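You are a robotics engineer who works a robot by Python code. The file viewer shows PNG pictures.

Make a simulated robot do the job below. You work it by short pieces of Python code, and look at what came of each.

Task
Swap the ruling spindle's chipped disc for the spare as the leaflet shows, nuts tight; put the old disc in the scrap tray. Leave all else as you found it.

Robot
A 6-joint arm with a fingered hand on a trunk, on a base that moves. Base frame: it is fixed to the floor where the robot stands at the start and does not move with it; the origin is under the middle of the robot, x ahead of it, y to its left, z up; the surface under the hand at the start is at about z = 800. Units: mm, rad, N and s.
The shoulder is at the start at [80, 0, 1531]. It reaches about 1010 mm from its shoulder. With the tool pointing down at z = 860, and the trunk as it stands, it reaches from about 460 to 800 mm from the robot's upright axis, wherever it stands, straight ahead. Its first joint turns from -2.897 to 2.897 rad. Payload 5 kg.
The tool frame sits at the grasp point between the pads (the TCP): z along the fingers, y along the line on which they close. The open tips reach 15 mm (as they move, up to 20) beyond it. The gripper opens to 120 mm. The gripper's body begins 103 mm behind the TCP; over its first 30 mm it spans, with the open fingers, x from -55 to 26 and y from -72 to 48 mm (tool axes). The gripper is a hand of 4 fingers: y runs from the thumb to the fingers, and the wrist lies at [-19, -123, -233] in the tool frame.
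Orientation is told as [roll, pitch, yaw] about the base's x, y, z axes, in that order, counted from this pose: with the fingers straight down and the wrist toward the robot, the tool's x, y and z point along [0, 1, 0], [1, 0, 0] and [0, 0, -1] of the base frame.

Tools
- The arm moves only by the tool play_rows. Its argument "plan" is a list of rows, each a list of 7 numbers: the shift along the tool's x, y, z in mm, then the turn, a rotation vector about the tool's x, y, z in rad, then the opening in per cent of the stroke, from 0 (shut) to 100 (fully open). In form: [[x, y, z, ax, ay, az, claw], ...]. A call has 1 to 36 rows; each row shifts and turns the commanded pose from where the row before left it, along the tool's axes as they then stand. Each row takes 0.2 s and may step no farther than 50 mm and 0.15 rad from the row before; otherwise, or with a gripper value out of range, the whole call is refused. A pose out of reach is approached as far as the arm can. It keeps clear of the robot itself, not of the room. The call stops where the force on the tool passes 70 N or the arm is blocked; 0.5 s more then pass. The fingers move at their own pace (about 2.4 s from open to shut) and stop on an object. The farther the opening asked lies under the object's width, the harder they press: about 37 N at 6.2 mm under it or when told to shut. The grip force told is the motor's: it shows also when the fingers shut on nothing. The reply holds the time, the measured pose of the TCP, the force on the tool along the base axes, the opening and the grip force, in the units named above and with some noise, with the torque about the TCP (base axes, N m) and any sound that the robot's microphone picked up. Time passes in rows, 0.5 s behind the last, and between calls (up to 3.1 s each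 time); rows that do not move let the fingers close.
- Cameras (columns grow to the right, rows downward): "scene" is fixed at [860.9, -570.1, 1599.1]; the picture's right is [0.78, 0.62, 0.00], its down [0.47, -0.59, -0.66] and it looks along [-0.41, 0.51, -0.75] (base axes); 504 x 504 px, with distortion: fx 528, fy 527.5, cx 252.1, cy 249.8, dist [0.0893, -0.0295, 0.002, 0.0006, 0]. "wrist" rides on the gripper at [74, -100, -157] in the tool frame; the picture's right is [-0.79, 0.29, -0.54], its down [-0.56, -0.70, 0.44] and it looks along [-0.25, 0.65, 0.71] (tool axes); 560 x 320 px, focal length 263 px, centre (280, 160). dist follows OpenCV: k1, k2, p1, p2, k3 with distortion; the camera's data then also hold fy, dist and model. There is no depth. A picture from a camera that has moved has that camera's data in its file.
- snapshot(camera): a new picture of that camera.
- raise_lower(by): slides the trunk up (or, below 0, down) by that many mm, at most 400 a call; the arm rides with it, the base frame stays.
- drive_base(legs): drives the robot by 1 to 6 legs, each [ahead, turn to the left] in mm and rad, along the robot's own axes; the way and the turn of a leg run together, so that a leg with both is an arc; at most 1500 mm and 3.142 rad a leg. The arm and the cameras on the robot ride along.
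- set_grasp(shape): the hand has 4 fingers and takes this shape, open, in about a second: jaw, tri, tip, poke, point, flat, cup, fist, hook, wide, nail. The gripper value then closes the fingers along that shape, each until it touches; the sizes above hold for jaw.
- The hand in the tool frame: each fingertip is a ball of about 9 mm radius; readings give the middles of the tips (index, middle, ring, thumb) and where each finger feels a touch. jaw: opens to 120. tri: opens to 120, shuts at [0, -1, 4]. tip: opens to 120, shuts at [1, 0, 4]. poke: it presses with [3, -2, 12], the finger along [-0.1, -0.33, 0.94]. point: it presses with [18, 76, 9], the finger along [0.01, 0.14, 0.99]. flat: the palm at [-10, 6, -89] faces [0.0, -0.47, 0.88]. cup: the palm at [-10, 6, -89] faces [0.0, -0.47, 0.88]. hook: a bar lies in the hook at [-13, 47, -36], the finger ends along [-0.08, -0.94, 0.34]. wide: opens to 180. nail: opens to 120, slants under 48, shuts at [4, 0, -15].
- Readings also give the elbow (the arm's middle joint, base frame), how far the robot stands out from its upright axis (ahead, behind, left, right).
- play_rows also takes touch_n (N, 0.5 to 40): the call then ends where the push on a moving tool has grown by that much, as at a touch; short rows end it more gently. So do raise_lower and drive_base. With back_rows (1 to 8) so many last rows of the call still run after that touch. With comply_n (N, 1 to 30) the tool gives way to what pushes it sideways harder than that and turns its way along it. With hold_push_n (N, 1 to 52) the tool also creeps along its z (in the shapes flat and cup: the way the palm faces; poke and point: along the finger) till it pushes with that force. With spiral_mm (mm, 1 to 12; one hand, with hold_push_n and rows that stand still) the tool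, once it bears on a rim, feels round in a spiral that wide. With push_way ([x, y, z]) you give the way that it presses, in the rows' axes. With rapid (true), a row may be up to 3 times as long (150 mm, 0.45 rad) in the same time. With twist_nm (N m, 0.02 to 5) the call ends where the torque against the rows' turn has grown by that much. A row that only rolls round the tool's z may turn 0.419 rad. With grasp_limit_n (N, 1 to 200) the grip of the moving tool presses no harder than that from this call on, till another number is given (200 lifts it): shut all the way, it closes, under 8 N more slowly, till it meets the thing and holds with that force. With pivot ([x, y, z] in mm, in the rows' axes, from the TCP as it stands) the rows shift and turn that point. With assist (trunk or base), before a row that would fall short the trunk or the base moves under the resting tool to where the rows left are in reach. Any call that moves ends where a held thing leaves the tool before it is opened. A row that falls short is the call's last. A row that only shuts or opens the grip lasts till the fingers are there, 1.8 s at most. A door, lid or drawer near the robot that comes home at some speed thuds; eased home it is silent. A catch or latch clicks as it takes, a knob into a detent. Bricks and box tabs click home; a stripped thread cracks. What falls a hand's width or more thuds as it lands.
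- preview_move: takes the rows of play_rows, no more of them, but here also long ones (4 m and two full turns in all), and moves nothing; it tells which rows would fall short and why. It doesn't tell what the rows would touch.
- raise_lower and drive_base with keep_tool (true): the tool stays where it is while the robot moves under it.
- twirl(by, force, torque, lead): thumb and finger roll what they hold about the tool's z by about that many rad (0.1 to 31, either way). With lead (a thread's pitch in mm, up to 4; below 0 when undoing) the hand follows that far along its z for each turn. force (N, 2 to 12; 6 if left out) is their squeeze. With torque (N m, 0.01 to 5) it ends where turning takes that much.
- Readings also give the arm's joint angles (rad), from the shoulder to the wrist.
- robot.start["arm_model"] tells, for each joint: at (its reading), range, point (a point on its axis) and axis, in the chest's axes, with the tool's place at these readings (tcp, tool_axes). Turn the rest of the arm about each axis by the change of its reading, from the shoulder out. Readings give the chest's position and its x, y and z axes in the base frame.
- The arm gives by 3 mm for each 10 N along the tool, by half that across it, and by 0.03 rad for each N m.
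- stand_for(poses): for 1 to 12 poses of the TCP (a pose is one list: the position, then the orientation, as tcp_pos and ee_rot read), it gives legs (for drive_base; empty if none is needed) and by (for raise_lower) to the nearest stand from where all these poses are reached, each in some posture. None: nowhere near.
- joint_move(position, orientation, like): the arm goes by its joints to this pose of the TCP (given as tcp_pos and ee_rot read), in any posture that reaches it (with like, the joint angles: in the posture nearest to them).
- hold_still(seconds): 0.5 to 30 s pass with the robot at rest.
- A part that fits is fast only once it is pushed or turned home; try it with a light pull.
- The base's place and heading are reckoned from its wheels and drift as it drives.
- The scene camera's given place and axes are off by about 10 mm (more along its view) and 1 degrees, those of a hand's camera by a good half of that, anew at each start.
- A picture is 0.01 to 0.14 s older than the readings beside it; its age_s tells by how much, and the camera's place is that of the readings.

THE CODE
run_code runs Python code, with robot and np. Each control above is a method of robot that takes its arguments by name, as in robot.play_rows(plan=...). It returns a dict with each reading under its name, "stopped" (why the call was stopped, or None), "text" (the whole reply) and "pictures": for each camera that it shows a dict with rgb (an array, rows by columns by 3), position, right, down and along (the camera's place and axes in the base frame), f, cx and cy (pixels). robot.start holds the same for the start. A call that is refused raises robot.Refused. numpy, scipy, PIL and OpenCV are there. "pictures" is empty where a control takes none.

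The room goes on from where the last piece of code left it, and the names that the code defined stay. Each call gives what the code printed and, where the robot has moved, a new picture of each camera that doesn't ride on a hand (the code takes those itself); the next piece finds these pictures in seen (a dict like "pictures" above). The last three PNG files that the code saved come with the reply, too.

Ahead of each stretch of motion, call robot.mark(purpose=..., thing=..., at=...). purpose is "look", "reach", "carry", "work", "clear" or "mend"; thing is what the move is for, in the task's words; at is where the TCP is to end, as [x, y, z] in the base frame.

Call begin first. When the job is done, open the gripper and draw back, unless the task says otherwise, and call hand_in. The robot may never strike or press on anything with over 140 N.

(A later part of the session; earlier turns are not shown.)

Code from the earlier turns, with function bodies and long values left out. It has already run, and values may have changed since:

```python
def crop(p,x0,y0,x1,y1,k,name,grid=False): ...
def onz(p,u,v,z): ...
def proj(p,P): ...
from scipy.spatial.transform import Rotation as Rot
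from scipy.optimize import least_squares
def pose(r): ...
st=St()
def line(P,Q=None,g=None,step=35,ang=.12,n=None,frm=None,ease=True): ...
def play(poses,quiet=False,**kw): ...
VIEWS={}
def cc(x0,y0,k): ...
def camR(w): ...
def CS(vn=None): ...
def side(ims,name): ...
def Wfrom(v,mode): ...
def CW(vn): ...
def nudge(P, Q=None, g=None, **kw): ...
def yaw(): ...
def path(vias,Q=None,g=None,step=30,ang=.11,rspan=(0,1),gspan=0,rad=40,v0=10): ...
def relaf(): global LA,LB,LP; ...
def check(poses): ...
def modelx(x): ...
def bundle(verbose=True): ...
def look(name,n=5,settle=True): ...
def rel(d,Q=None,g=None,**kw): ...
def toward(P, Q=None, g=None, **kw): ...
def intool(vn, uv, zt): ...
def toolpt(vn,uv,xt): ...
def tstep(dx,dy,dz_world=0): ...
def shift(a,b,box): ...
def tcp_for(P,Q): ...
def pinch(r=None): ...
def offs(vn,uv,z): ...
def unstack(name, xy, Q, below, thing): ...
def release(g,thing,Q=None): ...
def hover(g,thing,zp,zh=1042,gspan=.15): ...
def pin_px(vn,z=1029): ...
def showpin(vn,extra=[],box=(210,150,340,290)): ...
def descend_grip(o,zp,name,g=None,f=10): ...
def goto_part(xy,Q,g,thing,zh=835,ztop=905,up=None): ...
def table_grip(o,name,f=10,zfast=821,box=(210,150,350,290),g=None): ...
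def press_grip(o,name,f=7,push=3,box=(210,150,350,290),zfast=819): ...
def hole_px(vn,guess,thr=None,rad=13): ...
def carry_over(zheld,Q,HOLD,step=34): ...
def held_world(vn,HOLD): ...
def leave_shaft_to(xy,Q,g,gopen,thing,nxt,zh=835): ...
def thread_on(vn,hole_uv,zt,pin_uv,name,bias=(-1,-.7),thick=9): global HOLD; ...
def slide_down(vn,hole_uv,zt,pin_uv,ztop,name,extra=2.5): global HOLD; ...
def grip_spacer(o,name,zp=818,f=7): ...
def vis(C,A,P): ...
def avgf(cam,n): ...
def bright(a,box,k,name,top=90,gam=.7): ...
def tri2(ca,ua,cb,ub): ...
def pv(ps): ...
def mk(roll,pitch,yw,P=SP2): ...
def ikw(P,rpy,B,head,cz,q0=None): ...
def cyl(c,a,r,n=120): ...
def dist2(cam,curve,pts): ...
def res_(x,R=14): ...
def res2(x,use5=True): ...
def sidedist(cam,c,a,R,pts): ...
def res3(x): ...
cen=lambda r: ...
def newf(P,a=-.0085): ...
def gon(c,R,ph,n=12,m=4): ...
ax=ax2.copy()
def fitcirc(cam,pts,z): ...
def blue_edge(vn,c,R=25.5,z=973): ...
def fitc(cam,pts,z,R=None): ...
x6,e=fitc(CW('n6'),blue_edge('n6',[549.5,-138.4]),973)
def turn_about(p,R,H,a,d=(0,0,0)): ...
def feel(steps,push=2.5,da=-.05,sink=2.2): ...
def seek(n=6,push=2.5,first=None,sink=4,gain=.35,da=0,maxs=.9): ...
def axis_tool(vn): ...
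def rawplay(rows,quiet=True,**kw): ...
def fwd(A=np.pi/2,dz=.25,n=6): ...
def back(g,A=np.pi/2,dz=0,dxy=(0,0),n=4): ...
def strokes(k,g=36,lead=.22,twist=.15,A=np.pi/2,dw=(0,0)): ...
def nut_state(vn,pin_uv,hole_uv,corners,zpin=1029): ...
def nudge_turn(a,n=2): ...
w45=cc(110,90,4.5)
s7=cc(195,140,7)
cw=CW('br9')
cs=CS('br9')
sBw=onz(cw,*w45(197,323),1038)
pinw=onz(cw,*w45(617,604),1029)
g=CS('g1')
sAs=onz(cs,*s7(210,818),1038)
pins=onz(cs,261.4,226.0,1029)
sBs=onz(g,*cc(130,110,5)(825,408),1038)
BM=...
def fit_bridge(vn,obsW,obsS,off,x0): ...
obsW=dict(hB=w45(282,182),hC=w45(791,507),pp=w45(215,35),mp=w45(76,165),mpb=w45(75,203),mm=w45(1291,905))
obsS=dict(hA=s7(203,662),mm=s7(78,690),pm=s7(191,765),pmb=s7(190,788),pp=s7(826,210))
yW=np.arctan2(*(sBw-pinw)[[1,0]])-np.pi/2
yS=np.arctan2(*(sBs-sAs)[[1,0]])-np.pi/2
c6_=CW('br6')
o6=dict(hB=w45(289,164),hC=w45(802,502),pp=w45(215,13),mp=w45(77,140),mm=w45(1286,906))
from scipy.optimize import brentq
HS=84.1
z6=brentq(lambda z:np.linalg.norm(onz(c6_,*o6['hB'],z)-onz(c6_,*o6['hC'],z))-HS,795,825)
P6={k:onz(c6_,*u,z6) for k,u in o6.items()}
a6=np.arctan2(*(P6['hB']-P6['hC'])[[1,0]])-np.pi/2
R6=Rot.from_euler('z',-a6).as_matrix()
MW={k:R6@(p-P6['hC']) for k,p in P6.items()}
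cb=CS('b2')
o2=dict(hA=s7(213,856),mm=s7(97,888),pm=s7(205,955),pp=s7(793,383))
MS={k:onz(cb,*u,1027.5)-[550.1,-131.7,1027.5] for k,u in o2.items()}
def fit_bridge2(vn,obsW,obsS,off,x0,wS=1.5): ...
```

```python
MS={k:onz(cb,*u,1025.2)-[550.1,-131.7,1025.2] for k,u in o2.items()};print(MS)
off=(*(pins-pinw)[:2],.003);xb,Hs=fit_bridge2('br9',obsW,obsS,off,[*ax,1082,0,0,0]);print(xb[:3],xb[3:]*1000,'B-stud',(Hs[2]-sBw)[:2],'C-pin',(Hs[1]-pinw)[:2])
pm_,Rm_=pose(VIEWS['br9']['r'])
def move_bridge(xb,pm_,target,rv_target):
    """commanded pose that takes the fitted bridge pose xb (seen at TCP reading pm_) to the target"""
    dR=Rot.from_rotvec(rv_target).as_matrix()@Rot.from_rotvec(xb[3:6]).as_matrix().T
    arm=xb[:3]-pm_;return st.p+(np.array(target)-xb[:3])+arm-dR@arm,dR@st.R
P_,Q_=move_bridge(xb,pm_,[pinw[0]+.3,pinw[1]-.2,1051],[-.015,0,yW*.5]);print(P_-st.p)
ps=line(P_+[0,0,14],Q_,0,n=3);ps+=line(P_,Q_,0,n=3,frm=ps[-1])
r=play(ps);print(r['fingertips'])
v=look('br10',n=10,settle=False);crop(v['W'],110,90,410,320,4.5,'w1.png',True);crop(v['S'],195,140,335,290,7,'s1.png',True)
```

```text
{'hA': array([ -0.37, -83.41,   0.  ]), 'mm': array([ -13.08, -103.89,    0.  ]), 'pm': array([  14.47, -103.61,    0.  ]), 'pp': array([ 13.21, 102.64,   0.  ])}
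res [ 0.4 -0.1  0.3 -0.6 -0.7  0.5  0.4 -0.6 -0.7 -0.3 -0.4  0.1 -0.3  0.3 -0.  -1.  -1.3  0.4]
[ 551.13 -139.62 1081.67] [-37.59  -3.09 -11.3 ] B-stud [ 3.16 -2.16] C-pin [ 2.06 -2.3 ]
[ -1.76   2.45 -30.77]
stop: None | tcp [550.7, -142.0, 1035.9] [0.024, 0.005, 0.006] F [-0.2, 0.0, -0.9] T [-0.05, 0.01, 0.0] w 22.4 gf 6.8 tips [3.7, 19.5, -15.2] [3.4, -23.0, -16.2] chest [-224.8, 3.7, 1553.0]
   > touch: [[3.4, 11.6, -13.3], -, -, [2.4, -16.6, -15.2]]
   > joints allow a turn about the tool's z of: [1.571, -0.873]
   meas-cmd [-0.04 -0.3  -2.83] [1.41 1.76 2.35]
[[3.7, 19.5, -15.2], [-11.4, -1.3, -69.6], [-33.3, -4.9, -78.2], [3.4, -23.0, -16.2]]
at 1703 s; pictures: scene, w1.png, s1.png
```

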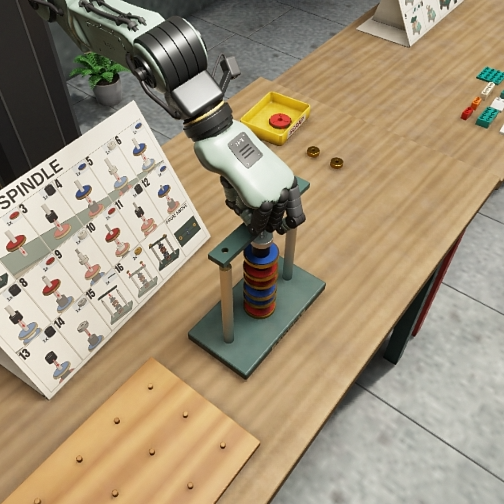

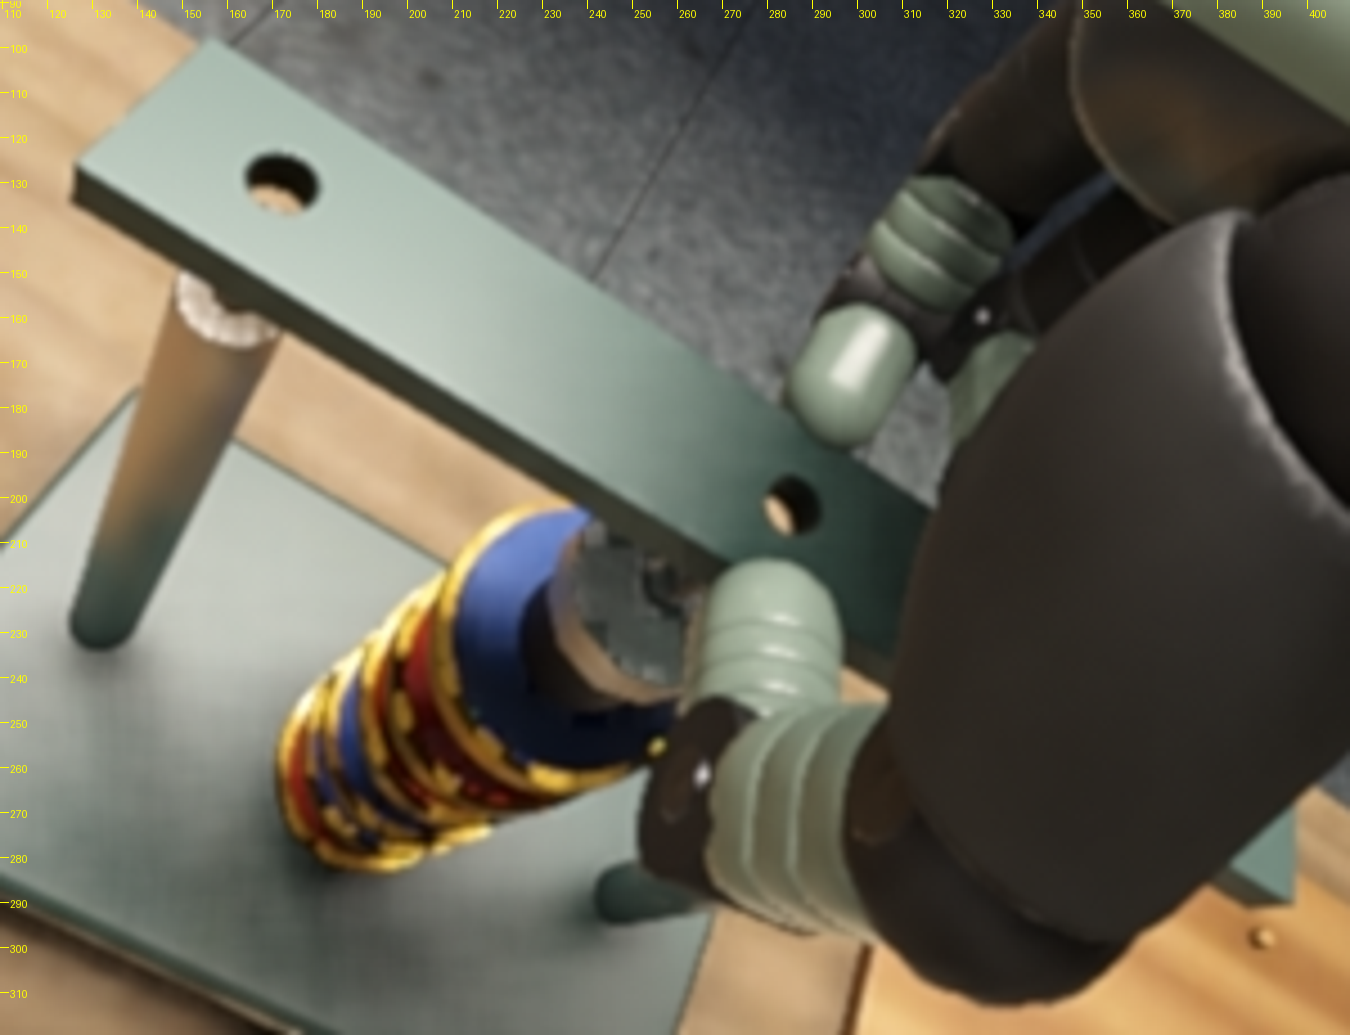

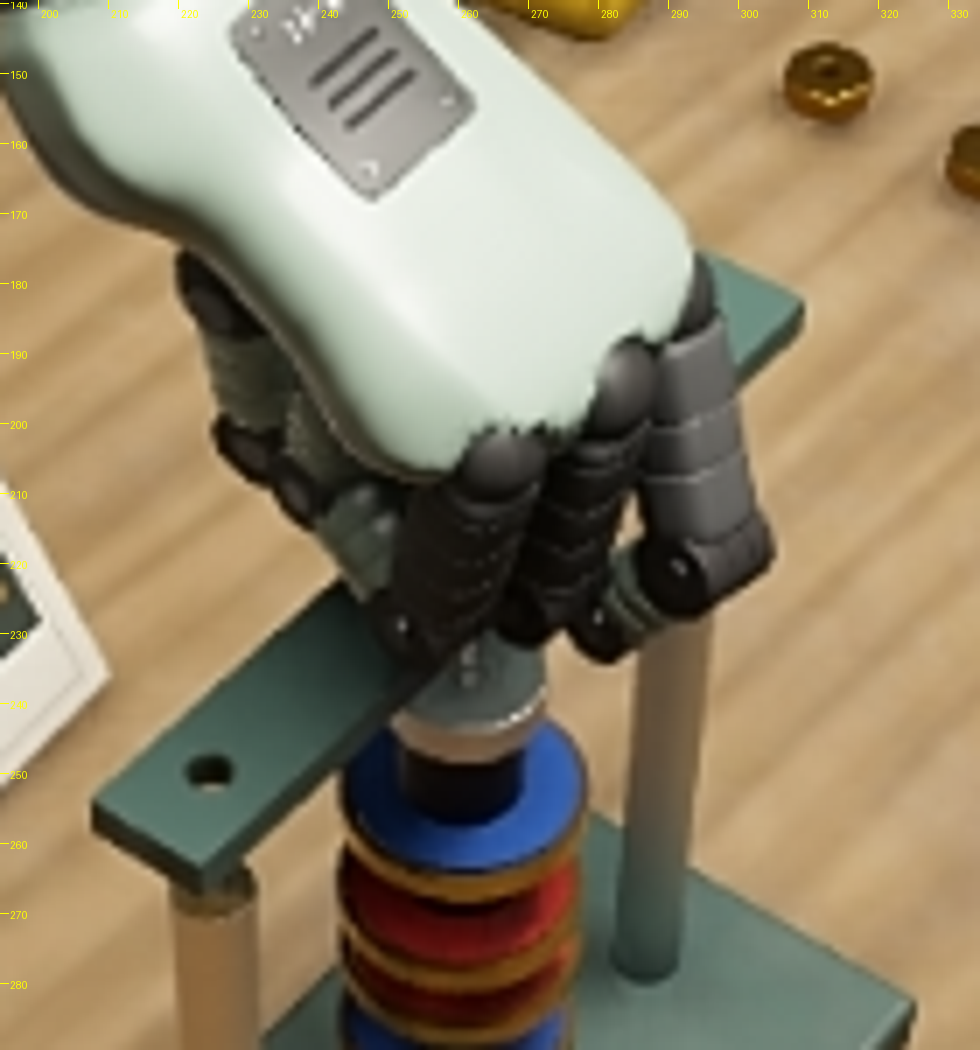

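```python
cw=CW('br10');cs=CS('br10')
r9,_=fitcirc(CW('br9'),[w45(*p) for p in [(116,380),(230,385),(178,429),(135,410),(215,415),(140,343)]],1019);print('postB br9',r9,sBw)
P=np.array([onz(cw,*w45(*p),1019)[:2] for p in [(178,288),(186,315),(207,337),(240,348),(268,342)]]);s=least_squares(lambda x:np.linalg.norm(P-x,axis=1)-r9[2],r9[:2]);print('postB br10',s.x,s.fun)
sB10=s.x+sBw[:2]-r9[:2]
d9,e=fitc(CW('br9'),blue_edge('br9',ax),973,x6[2]);d10,e=fitc(cw,blue_edge('br10',ax),973,x6[2]);print(d9,d10,len(blue_edge('br10',ax)))
pin10=d10[:2]+pinw[:2]-d9[:2];print('studB',sB10,'pin',pin10)
oW=dict(hB=w45(282,183),hC=w45(793,505),pp=w45(213,36),mp=w45(76,165),mm=w45(1294,902))
oS=dict(hA=s7(210,771),mm=s7(91,802),pm=s7(200,870),pp=s7(803,306))
for wS in (.001,1.5):
    xb,Hs=fit_bridge2('br10',oW,oS,(*(pins[:2]-pin10),0.0),[*ax,1050,0,0,0],wS);print(xb[:3],xb[3:]*1000,'B-stud',Hs[2][:2]-sB10,'C-pin',Hs[1][:2]-pin10,'zA,zB',Hs[[0,2],2])
for z in (1050,1052,1054): print(z,'A-stud (scene)',(onz(cs,*oS['hA'],z)-sAs)[:2])
```

```text
postB br9 [547.82 -54.19   8.5 ] [ 548.92  -53.43 1038.  ]
postB br10 [547.51 -54.34] [ 0.06 -0.16  0.03  0.19 -0.15]
[ 548.75 -137.44   25.23] [ 549.16 -137.41   25.23] 18
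studB [548.61 -53.58] pin [ 549.47 -137.3 ]
res [ 0.2 -0.2  0.3 -0.4 -0.4  0.2  0.1  0.1 -0.2  0.3 -0.  -0.  -0.  -0.  -0.  -0.  -0.  -0. ]
[ 548.72 -137.65 1051.11] [-21.66 -19.23   1.45] B-stud [-0.    0.01] C-pin [-0.75 -0.36] zA,zB [1052.93 1049.28]
res [ 0.4 -0.1 -0.  -0.6 -0.3  0.7  0.6 -0.2 -0.9 -0.7 -0.5 -0.3 -0.5 -0.4 -0.  -0.3 -0.8 -0.3]
[ 549.26 -137.71 1050.36] [-17.85   9.14   3.64] B-stud [ 0.33 -0.04] C-pin [-0.21 -0.41] zA,zB [1051.86 1048.86]
1050 A-stud (scene) [-0.86  1.62]
1052 A-stud (scene) [0.31 0.32]
1054 A-stud (scene) [ 1.48 -0.98]
at 1703 s; pictures: none, as the robot has not moved
```

```python
p0=st.p+[0,.1,0]
r=play(line(p0+[0,0,-15.5],step=1.5),touch_n=1.5);print(r['fingertips'])
v=look('br11',n=8,settle=False);crop(v['W'],110,90,410,320,4.5,'w1.png',True);crop(v['S'],195,140,335,290,7,'s1.png',True)
```

```text
stop: stopped in row 5: the force on the tool changed by as much as was asked; the commanded pose now lies on the row's line, as far along as the tool got | tcp [551.1, -142.8, 1032.4] [0.024, 0.003, 0.006] F [-2.0, 0.5, 0.7] T [0.14, -0.04, 0.02] w 20.7 gf 7.0 tips [3.4, 18.0, -14.8] [1.4, -22.8, -16.3] chest [-224.9, 3.7, 1553.0]
   > joints allow a turn about the tool's z of: [1.571, -0.873]
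   > stopped in row 5: the force on the tool changed by as much as was asked; the commanded pose now lies on the row's line, as far along as the tool got
   meas-cmd [0. 0. 0.] [0. 0. 0.]
[[3.4, 18.0, -14.8], [-11.4, -1.3, -69.6], [-33.3, -4.9, -78.2], [1.4, -22.8, -16.3]]
at 1704 s; pictures: scene, w1.png, s1.png
```

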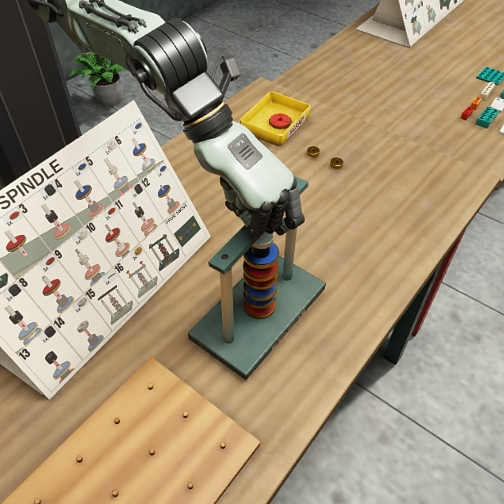

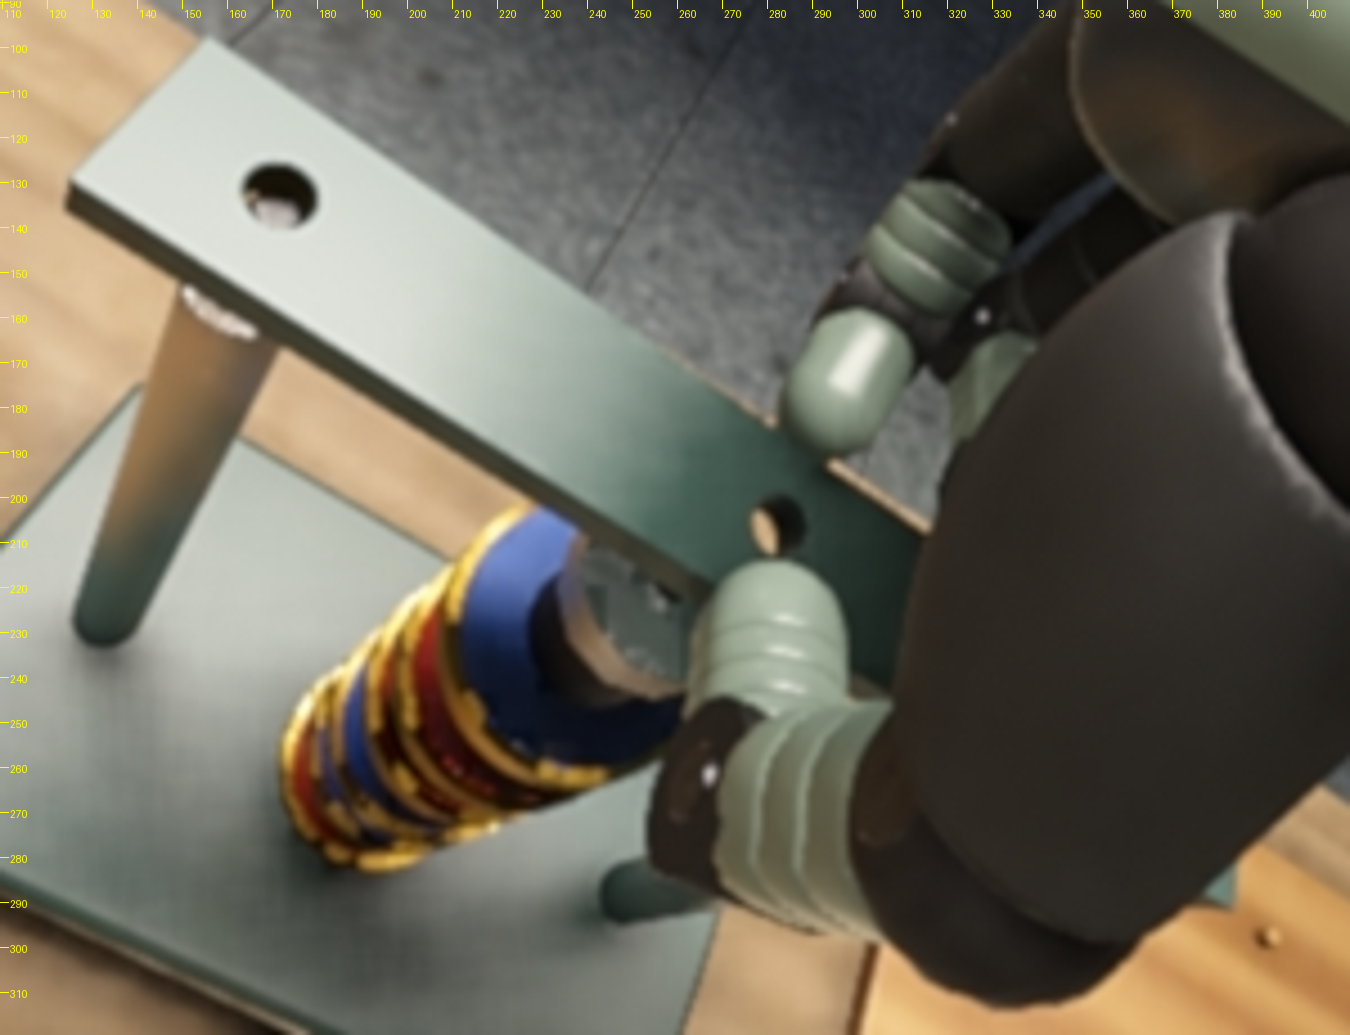

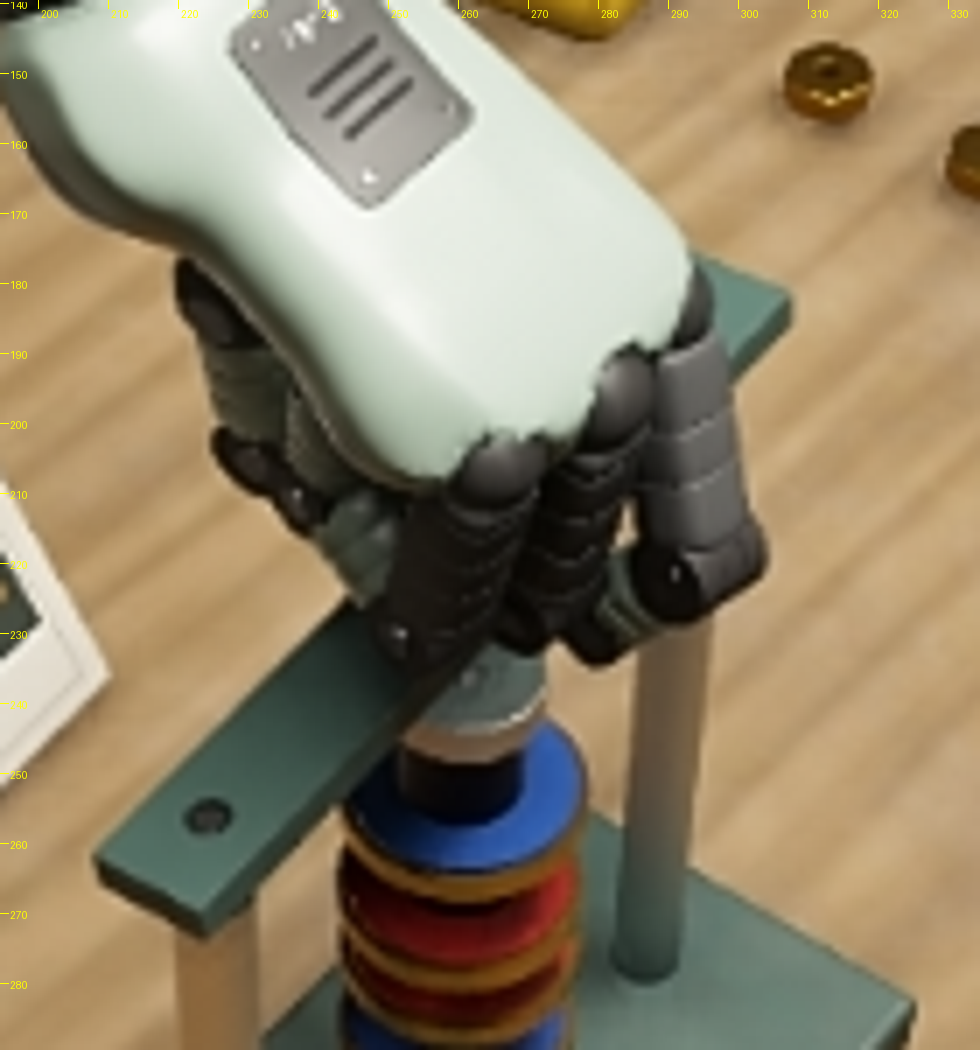

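```python
v=look('br12',n=10);print(st.r['text'][:520])
crop(v['W'],115,90,235,190,10,'w1.png',True);crop(v['S'],200,235,260,290,16,'s1.png',True);crop(v['W'],250,160,410,320,6,'w2.png',True)
oW=dict(hB=w45(279,196),hC=w45(778,524),pp=w45(210,36),mp=w45(72,178),mm=w45(1235,905))
oS=dict(hA=s7(209,816),mm=s7(94,855),pm=s7(203,914),pp=s7(791,298))
xb,Hs=fit_bridge2('br11',oW,oS,(*(pins[:2]-pin10),0.0),[*ax,1043,0,0,0],1.5);print(xb[:3],xb[3:]*1000,'B-stud',Hs[2][:2]-sB10,'C-pin',Hs[1][:2]-pin10,'zA,zB',Hs[[0,2],2])
```

```text
t: 1705.0
tcp_pos: [551.1, -142.8, 1032.3]
ee_rot: [0.024, 0.003, 0.006]
contact_force: [0.2, -0.1, -1.5]
mean force: [-0.02, -0.06, -1.4]
torque: [0.02, 0.01, 0.01]
gripper_width: 18.9
gripper_force: 6.7
shape: nail
fingertips: [[4.0, 17.9, -14.4], [-11.4, -1.3, -69.6], [-33.3, -4.9, -78.2], [2.9, -22.0, -15.7]]
touch: [[-1.6, 11.8, -6.9], -, -, [-1.6, -15.9, -6.6]]
joint angles: [0.232, 0.583, 0.0, 1.194, 0.204, -1.166, -0.302]
elbow: [101.1, -71.9, 1231.5]
trunk travel left (down, up): [-832.0, 8.0]
robot x, y, 
res [ 0.1 -0.7  0.4 -1.  -0.6 -0.1 -0.4  0.1 -0.2 -0.2 -0.4  0.1 -0.6  0.5 -0.5 -0.  -1.   0.9]
[ 548.41 -139.11 1042.92] [  43.7  -102.55   16.75] B-stud [-1.8  -1.52] C-pin [-1.06 -1.81] zA,zB [1039.32 1046.51]
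at 1705 s; pictures: scene, w1.png, s1.png, w2.png
```

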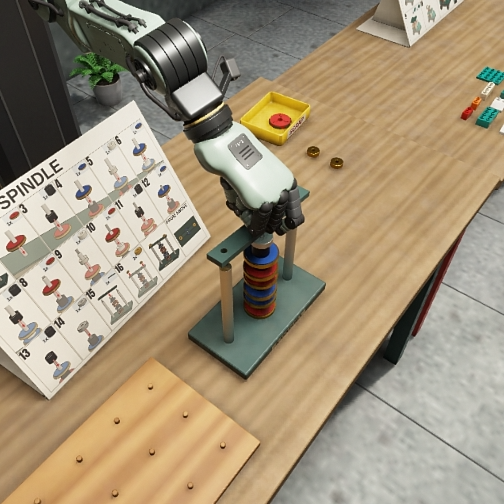

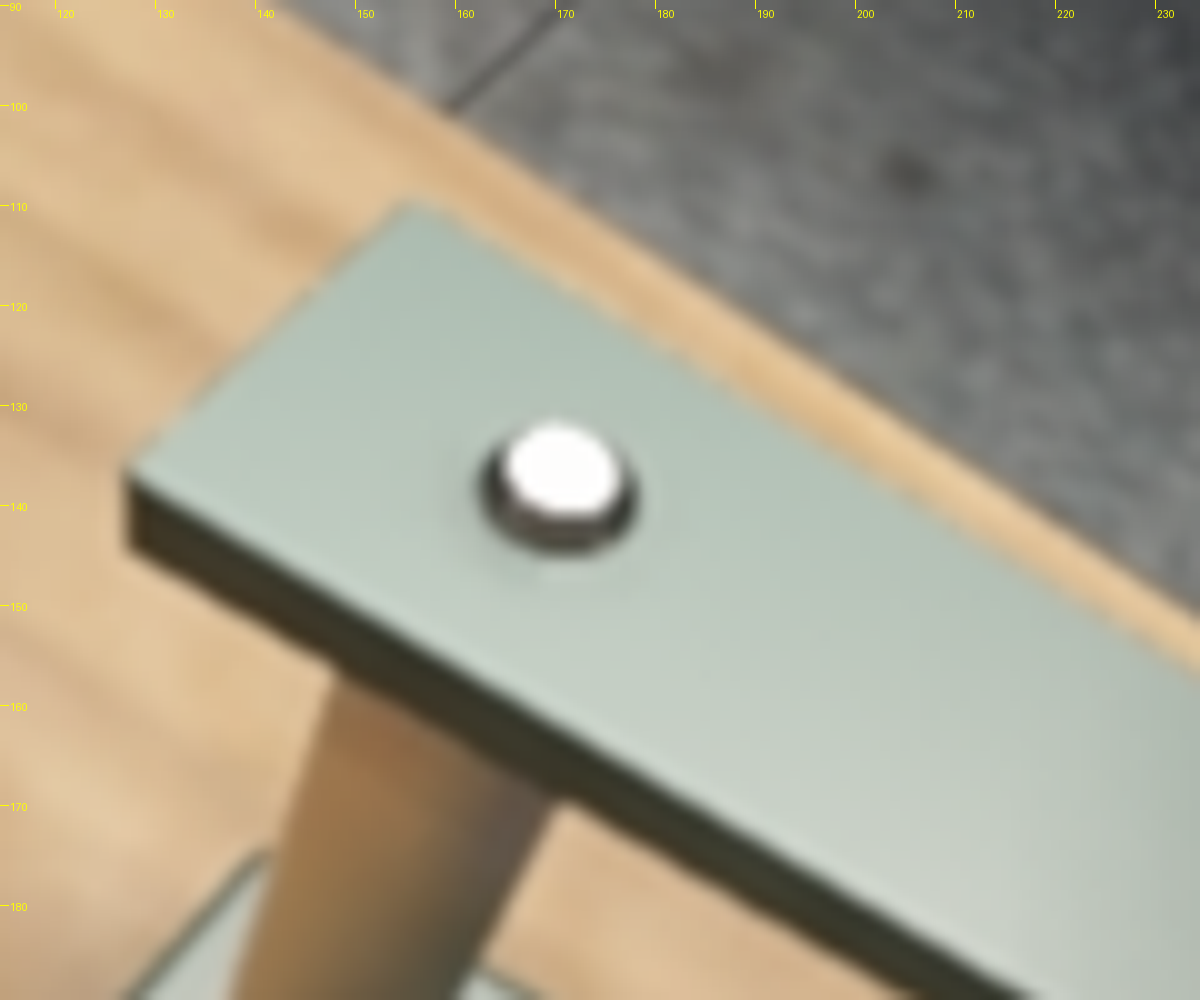

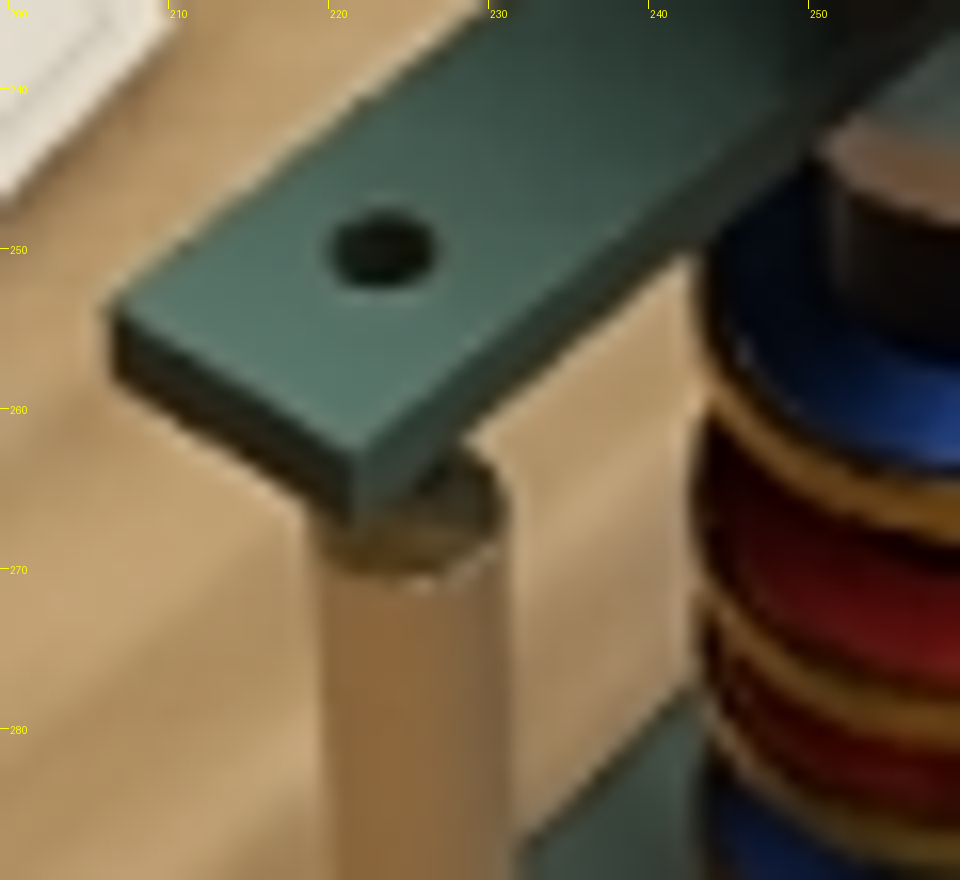

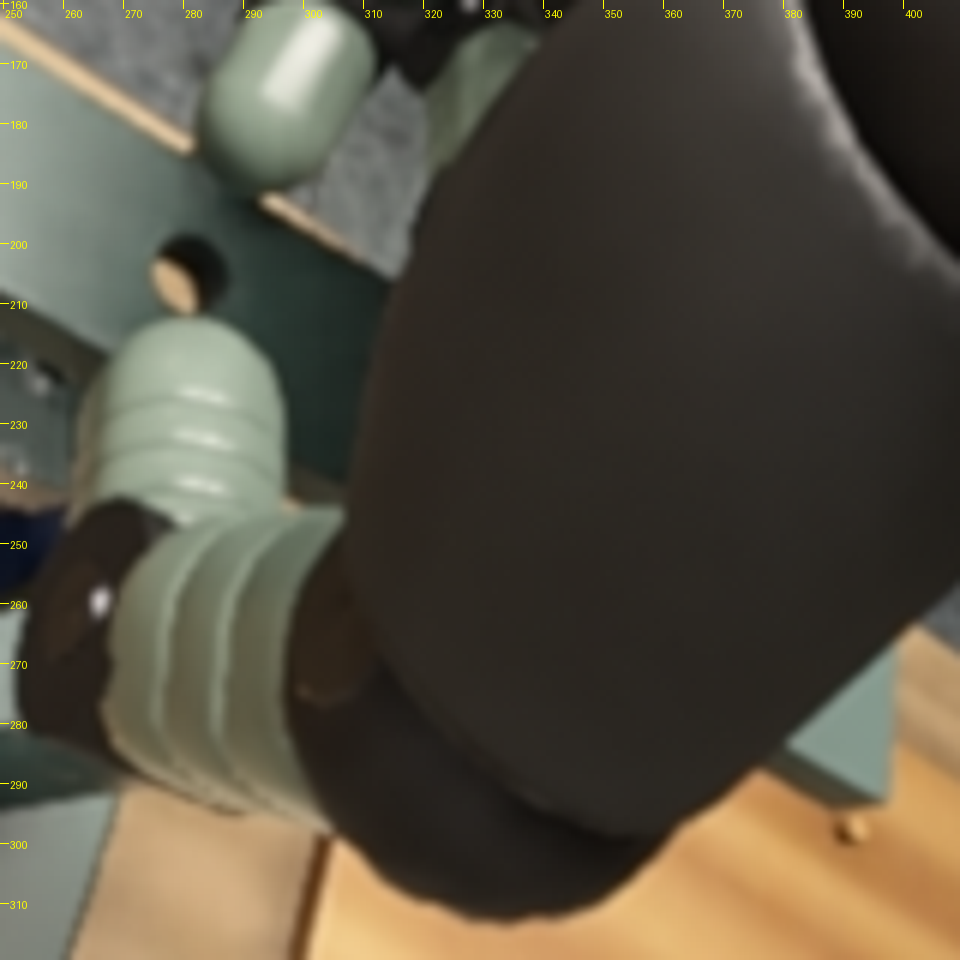

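```python
w10=cc(115,90,10);w6=cc(250,160,6);s16=cc(200,235,16)
crop(VIEWS['br12']['S'],280,165,320,205,16,'s1.png',True)
oW=dict(hB=w10(558,496),hC=w6(191,275),pp=w10(412,197),mp=w10(124,467),mm=w6(888,802))
oS=dict(hA=s16(383,250),mm=s16(107,306),pm=s16(356,453))
for wS in (.001,1.5):
    xb,Hs=fit_bridge2('br12',oW,oS,(*(pins[:2]-pin10),0.0),[*ax,1043,0,0,0],wS);print(xb[:3],xb[3:]*1000,'B-stud',Hs[2][:2]-sB10,'C-pin',Hs[1][:2]-pin10,'A-stud',Hs[0][:2]-(2*pin10-sB10),'zA,zB',Hs[[0,2],2])
print('studB now',onz(CW('br12'),*w10(563,468),1038))
for z in (1046,1048,1050,1052): print(z,'A-stud (scene)',(onz(CS('br12'),*oS['hA'],z)-sAs)[:2])
```

```text
res [ 0.  -0.2  0.2 -0.2 -0.1  0.2 -0.1  0.1 -0.1  0.1 -0.   0.  -0.   0.  -0.   0. ]
[ 548.57 -138.79 1041.58] [-82.28   5.18 -16.55] B-stud [ 1.33 -1.41] C-pin [-0.89 -1.49] A-stud [-3.12 -1.58] zA,zB [1048.49 1034.66]
res [-0.3 -0.4 -0.2 -1.  -0.1  0.  -0.   0.5  0.  -0.5 -0.8 -0.1 -0.6  0.  -0.6  0.4]
[ 549.02 -138.35 1041.47] [-93.54 -28.36 -17.48] B-stud [ 1.98 -1.05] C-pin [-0.45 -1.06] A-stud [-2.88 -1.06] zA,zB [1049.3  1033.63]
studB now [ 549.61  -54.74 1038.  ]
1046 A-stud (scene) [-3.77  2.64]
1048 A-stud (scene) [-2.6   1.35]
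1050 A-stud (scene) [-1.43  0.06]
1052 A-stud (scene) [-0.26 -1.23]
at 1705 s; pictures: s1.png
```

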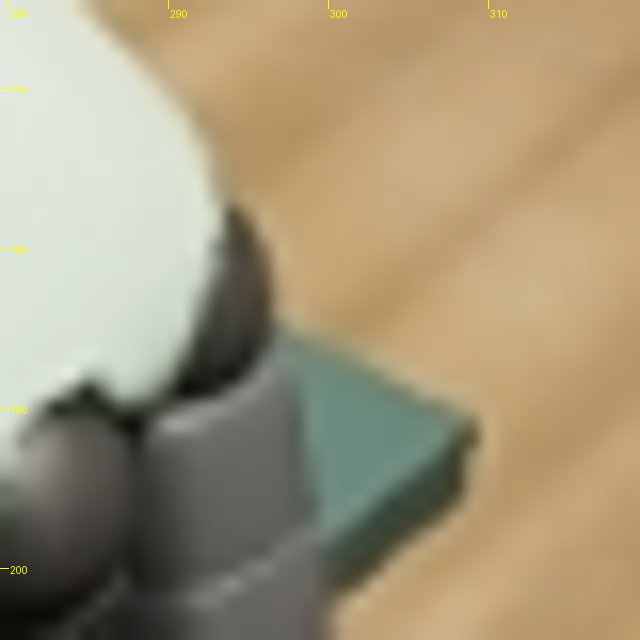

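```python
pm_=pose(st.r)[0];piv=st.p+(np.array([549.6,-54.7,1035])-pm_)
def about(p,R,piv,rv,d=(0,0,0)):
    dR=Rot.from_rotvec(rv).as_matrix();return piv+dR@(p-piv)+d,dR@R
p0,Rr=st.p.copy(),st.R.copy()
ps=[(*about(p0,Rr,piv,[0,0,.0098]),0)]*2
ps+=[(*about(p0,Rr,piv,[a,0,.0098],[0,0,-a*25]),0) for a in np.linspace(.008,.056,7)]
r=play(ps,touch_n=1.8);print(r['fingertips'])
v=look('br13',n=8);print(st.r['mean force'],st.r['torque'],st.r.get('touch'));crop(v['W'],110,90,410,320,4.5,'w1.png',True);crop(v['S'],195,140,335,290,7,'s1.png',True)
```

```text
stop: stopped in row 8: the force on the tool changed by as much as was asked; the commanded pose now lies on the row's line, as far along as the tool got | tcp [552.1, -141.0, 1029.3] [0.059, 0.0, 0.015] F [-0.8, 0.8, -2.4] T [0.04, 0.01, -0.04] w 18.9 gf 6.8 tips [4.5, 18.0, -13.8] [2.9, -22.0, -15.7] chest [-224.7, 3.8, 1553.0]
   > touch: [[-0.1, 12.4, -7.3], -, -, [-1.8, -16.2, -5.6]]
   > joints allow a turn about the tool's z of: [1.571, -0.873]
   > stopped in row 8: the force on the tool changed by as much as was asked; the commanded pose now lies on the row's line, as far along as the tool got
   meas-cmd [0. 0. 0.] [0. 0. 0.]
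[[4.5, 18.0, -13.8], [-11.4, -1.3, -69.6], [-33.3, -4.9, -78.2], [2.9, -22.0, -15.7]]
[-0.16, 0.12, -1.61] [0.01, 0.0, -0.03] [[-0.3, 11.2, -7.9], None, None, [-2.2, -16.3, -5.3]]
at 1708 s; pictures: scene, w1.png, s1.png
```

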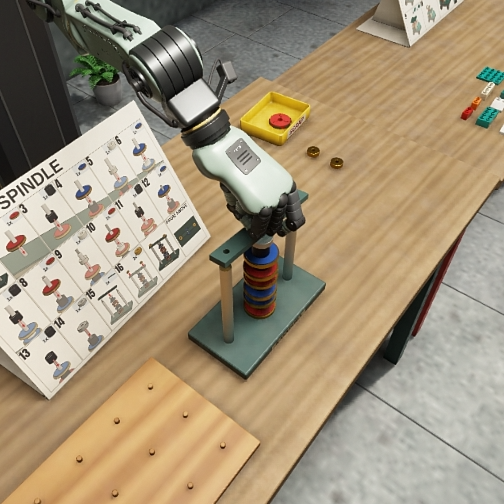

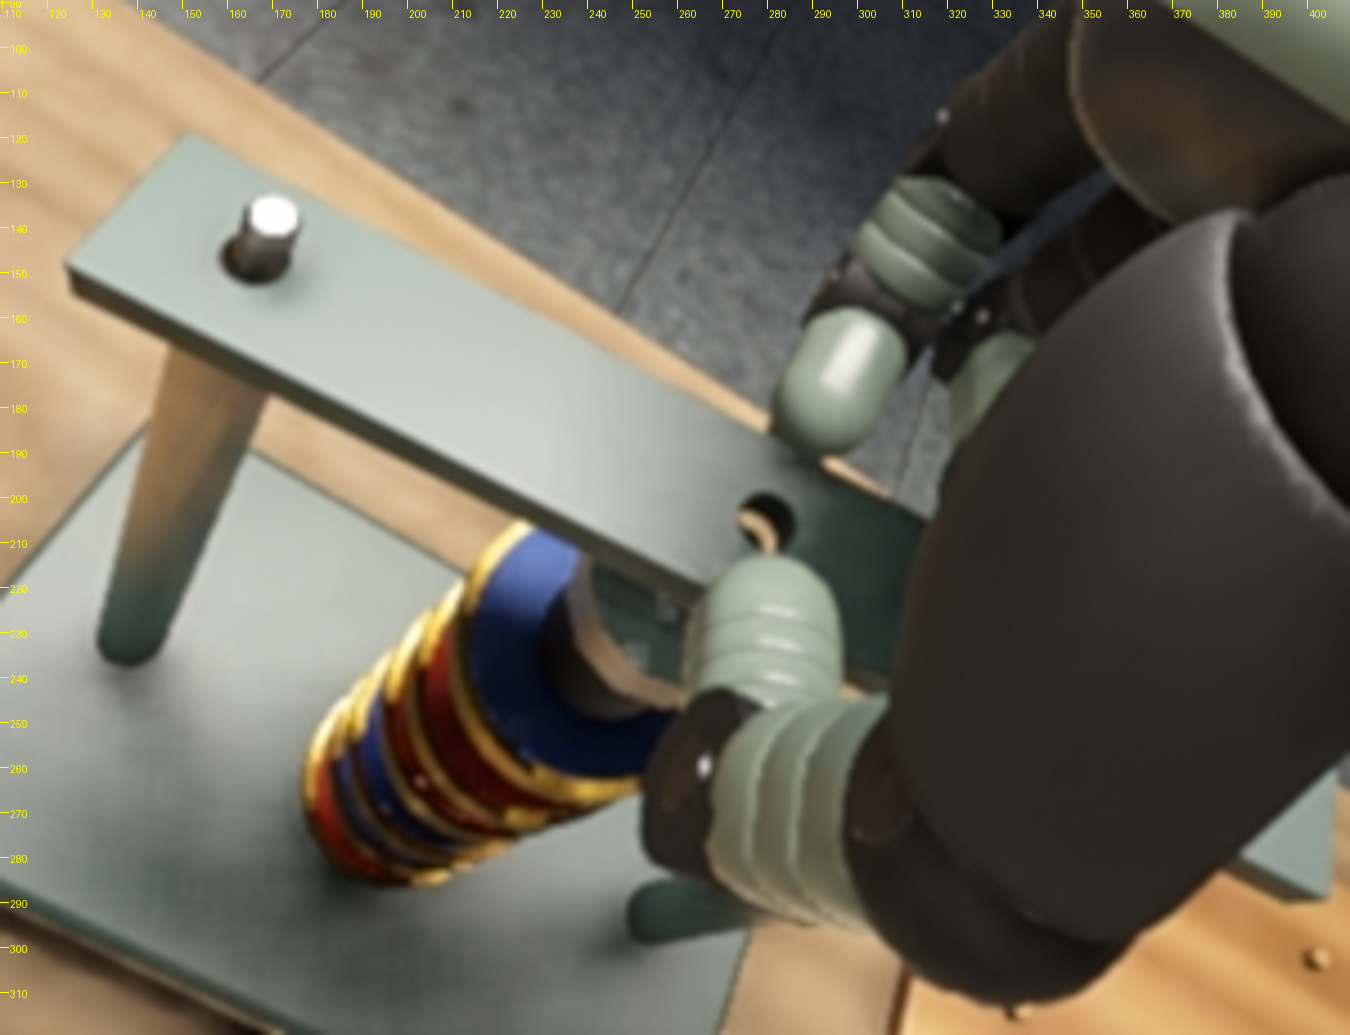

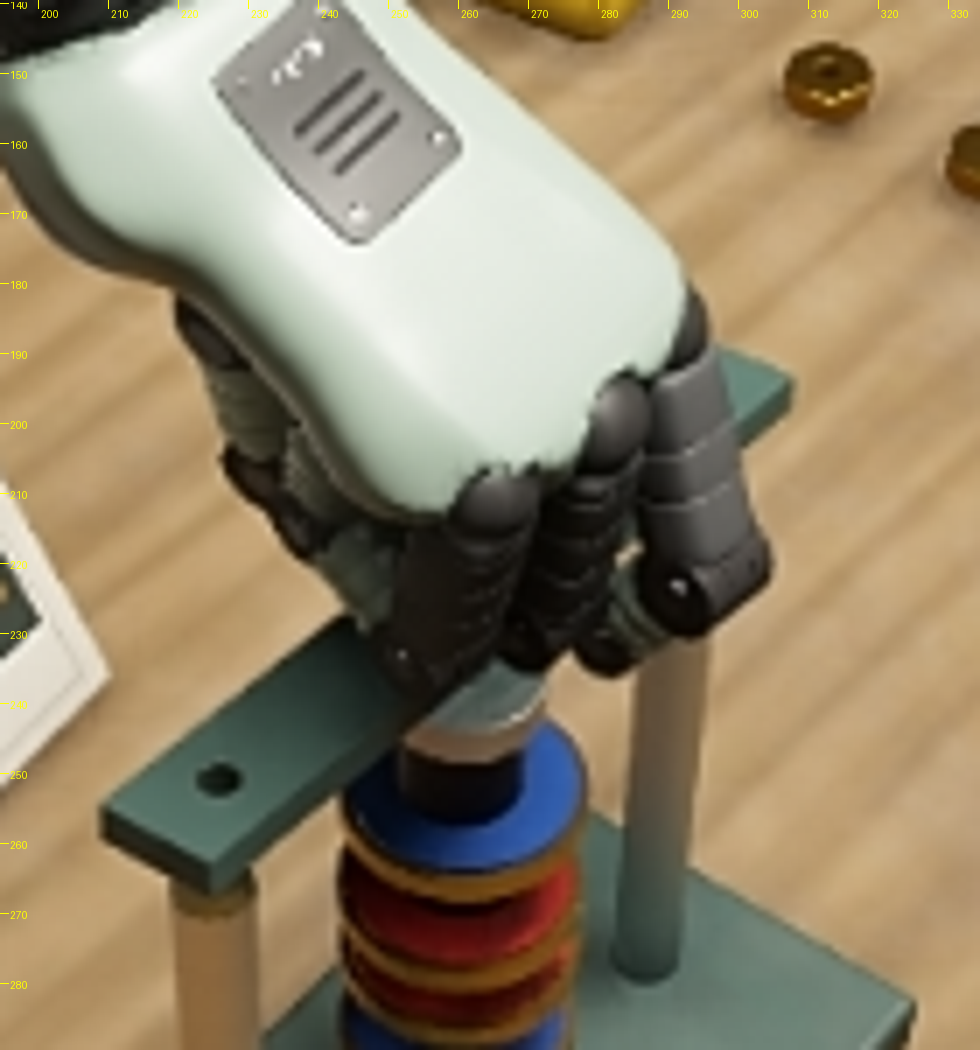

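```python
def bridge_report(vn,oW,oS,studB_uv,z0=1039):
    sB=onz(CW(vn),*studB_uv,1038)[:2];d_,e=fitc(CW(vn),blue_edge(vn,ax),973,x6[2]);pn=d_[:2]+pinw[:2]-d9[:2]
    print('studB',sB,'pin',pn)
    for wS in (.001,1.5):
        xb,Hs=fit_bridge2(vn,oW,oS,(*(pins[:2]-(sB+[0,-84])),0.0),[*ax,z0,0,0,0],wS);print(xb[:3],xb[3:]*1000,'B-stud',Hs[2][:2]-sB,'C-pin',Hs[1][:2]-(sB+[0,-84]),'zA,zB',Hs[[0,2],2])
    for z in Hs[0,2]+np.array([-2,0,2]):
        d=(onz(CS(vn),*oS['hA'],z)-sAs)[:2];print(round(z,1),'A-stud (scene)',d,'lateral',round(d@[.78,.62],2))
oW=dict(hB=w45(256,258),hC=w45(767,522),pp=w45(190,129),mp=w45(66,261),mm=w45(1330,897))
oS=dict(hA=s7(219,778),mm=s7(101,806),pm=s7(211,868),pp=s7(793,384))
bridge_report('br13',oW,oS,w45(272,215))
```

```text
studB [548.97 -53.18] pin [ 550.04 -137.29]
res [ 0.1 -0.2  0.3 -0.4 -0.2  0.3 -0.   0.1 -0.2  0.2 -0.  -0.  -0.  -0.   0.  -0.  -0.  -0. ]
[ 549.26 -136.58 1038.4 ] [-131.22  -61.09   14.42] B-stud [-0.59 -0.03] C-pin [0.28 0.6 ] zA,zB [1049.43 1027.37]
res [ 0.3 -0.1  0.2 -0.4  0.   0.7  0.2 -0.2 -0.6  0.  -0.   0.1 -0.2 -0.4  0.3 -0.2 -0.5 -0.4]
[ 549.49 -136.67 1037.9 ] [-128.84  -37.44   13.01] B-stud [-0.37 -0.09] C-pin [0.52 0.51] zA,zB [1048.72 1027.07]
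1046.7 A-stud (scene) [-0.23  3.44] lateral 1.95
1048.7 A-stud (scene) [0.93 2.15] lateral 2.05
1050.7 A-stud (scene) [2.08 0.85] lateral 2.15
at 1708 s; pictures: none, as the robot has not moved
```

```python
pm_=pose(st.r)[0];piv=st.p+(np.array([549.0,-53.2,1028])-pm_);p0,Rr=st.p.copy(),st.R.copy()
p1,Q1=about(p0,Rr,piv,[0,0,-.0095],[0,-.3,0])
ps=[(p1,Q1,0)]*2+[(p1+[0,0,-z],Q1,0) for z in np.arange(.8,6.5,.8)]
r=play(ps,touch_n=2.5);print(r['fingertips'])
v=look('br14',n=8);print(st.r['mean force'],st.r['torque'],st.r.get('touch'));crop(v['W'],110,90,410,320,4.5,'w1.png',True);crop(v['S'],195,140,335,290,7,'s1.png',True)
```

```text
stop: None | tcp [550.7, -143.1, 1022.1] [0.06, -0.002, 0.005] F [1.1, 0.7, -1.0] T [0.04, 0.01, -0.06] w 18.9 gf 6.9 tips [4.5, 18.0, -13.8] [2.9, -22.0, -15.7] chest [-224.6, 3.6, 1553.0]
   > touch: [[-0.1, 12.4, -7.7], -, -, [-2.0, -16.1, -5.7]]
   > joints allow a turn about the tool's z of: [1.571, -0.873]
   meas-cmd [-0.57 -1.77 -0.8 ] [ 1.01 -1.99 -0.5 ]
[[4.5, 18.0, -13.8], [-11.4, -1.3, -69.6], [-33.3, -4.9, -78.2], [2.9, -22.0, -15.7]]
[1.26, -0.27, -1.19] [0.02, 0.03, -0.05] [[-0.1, 12.0, -6.8], None, None, [-1.7, -16.1, -5.9]]
at 1710 s; pictures: scene, w1.png, s1.png
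```

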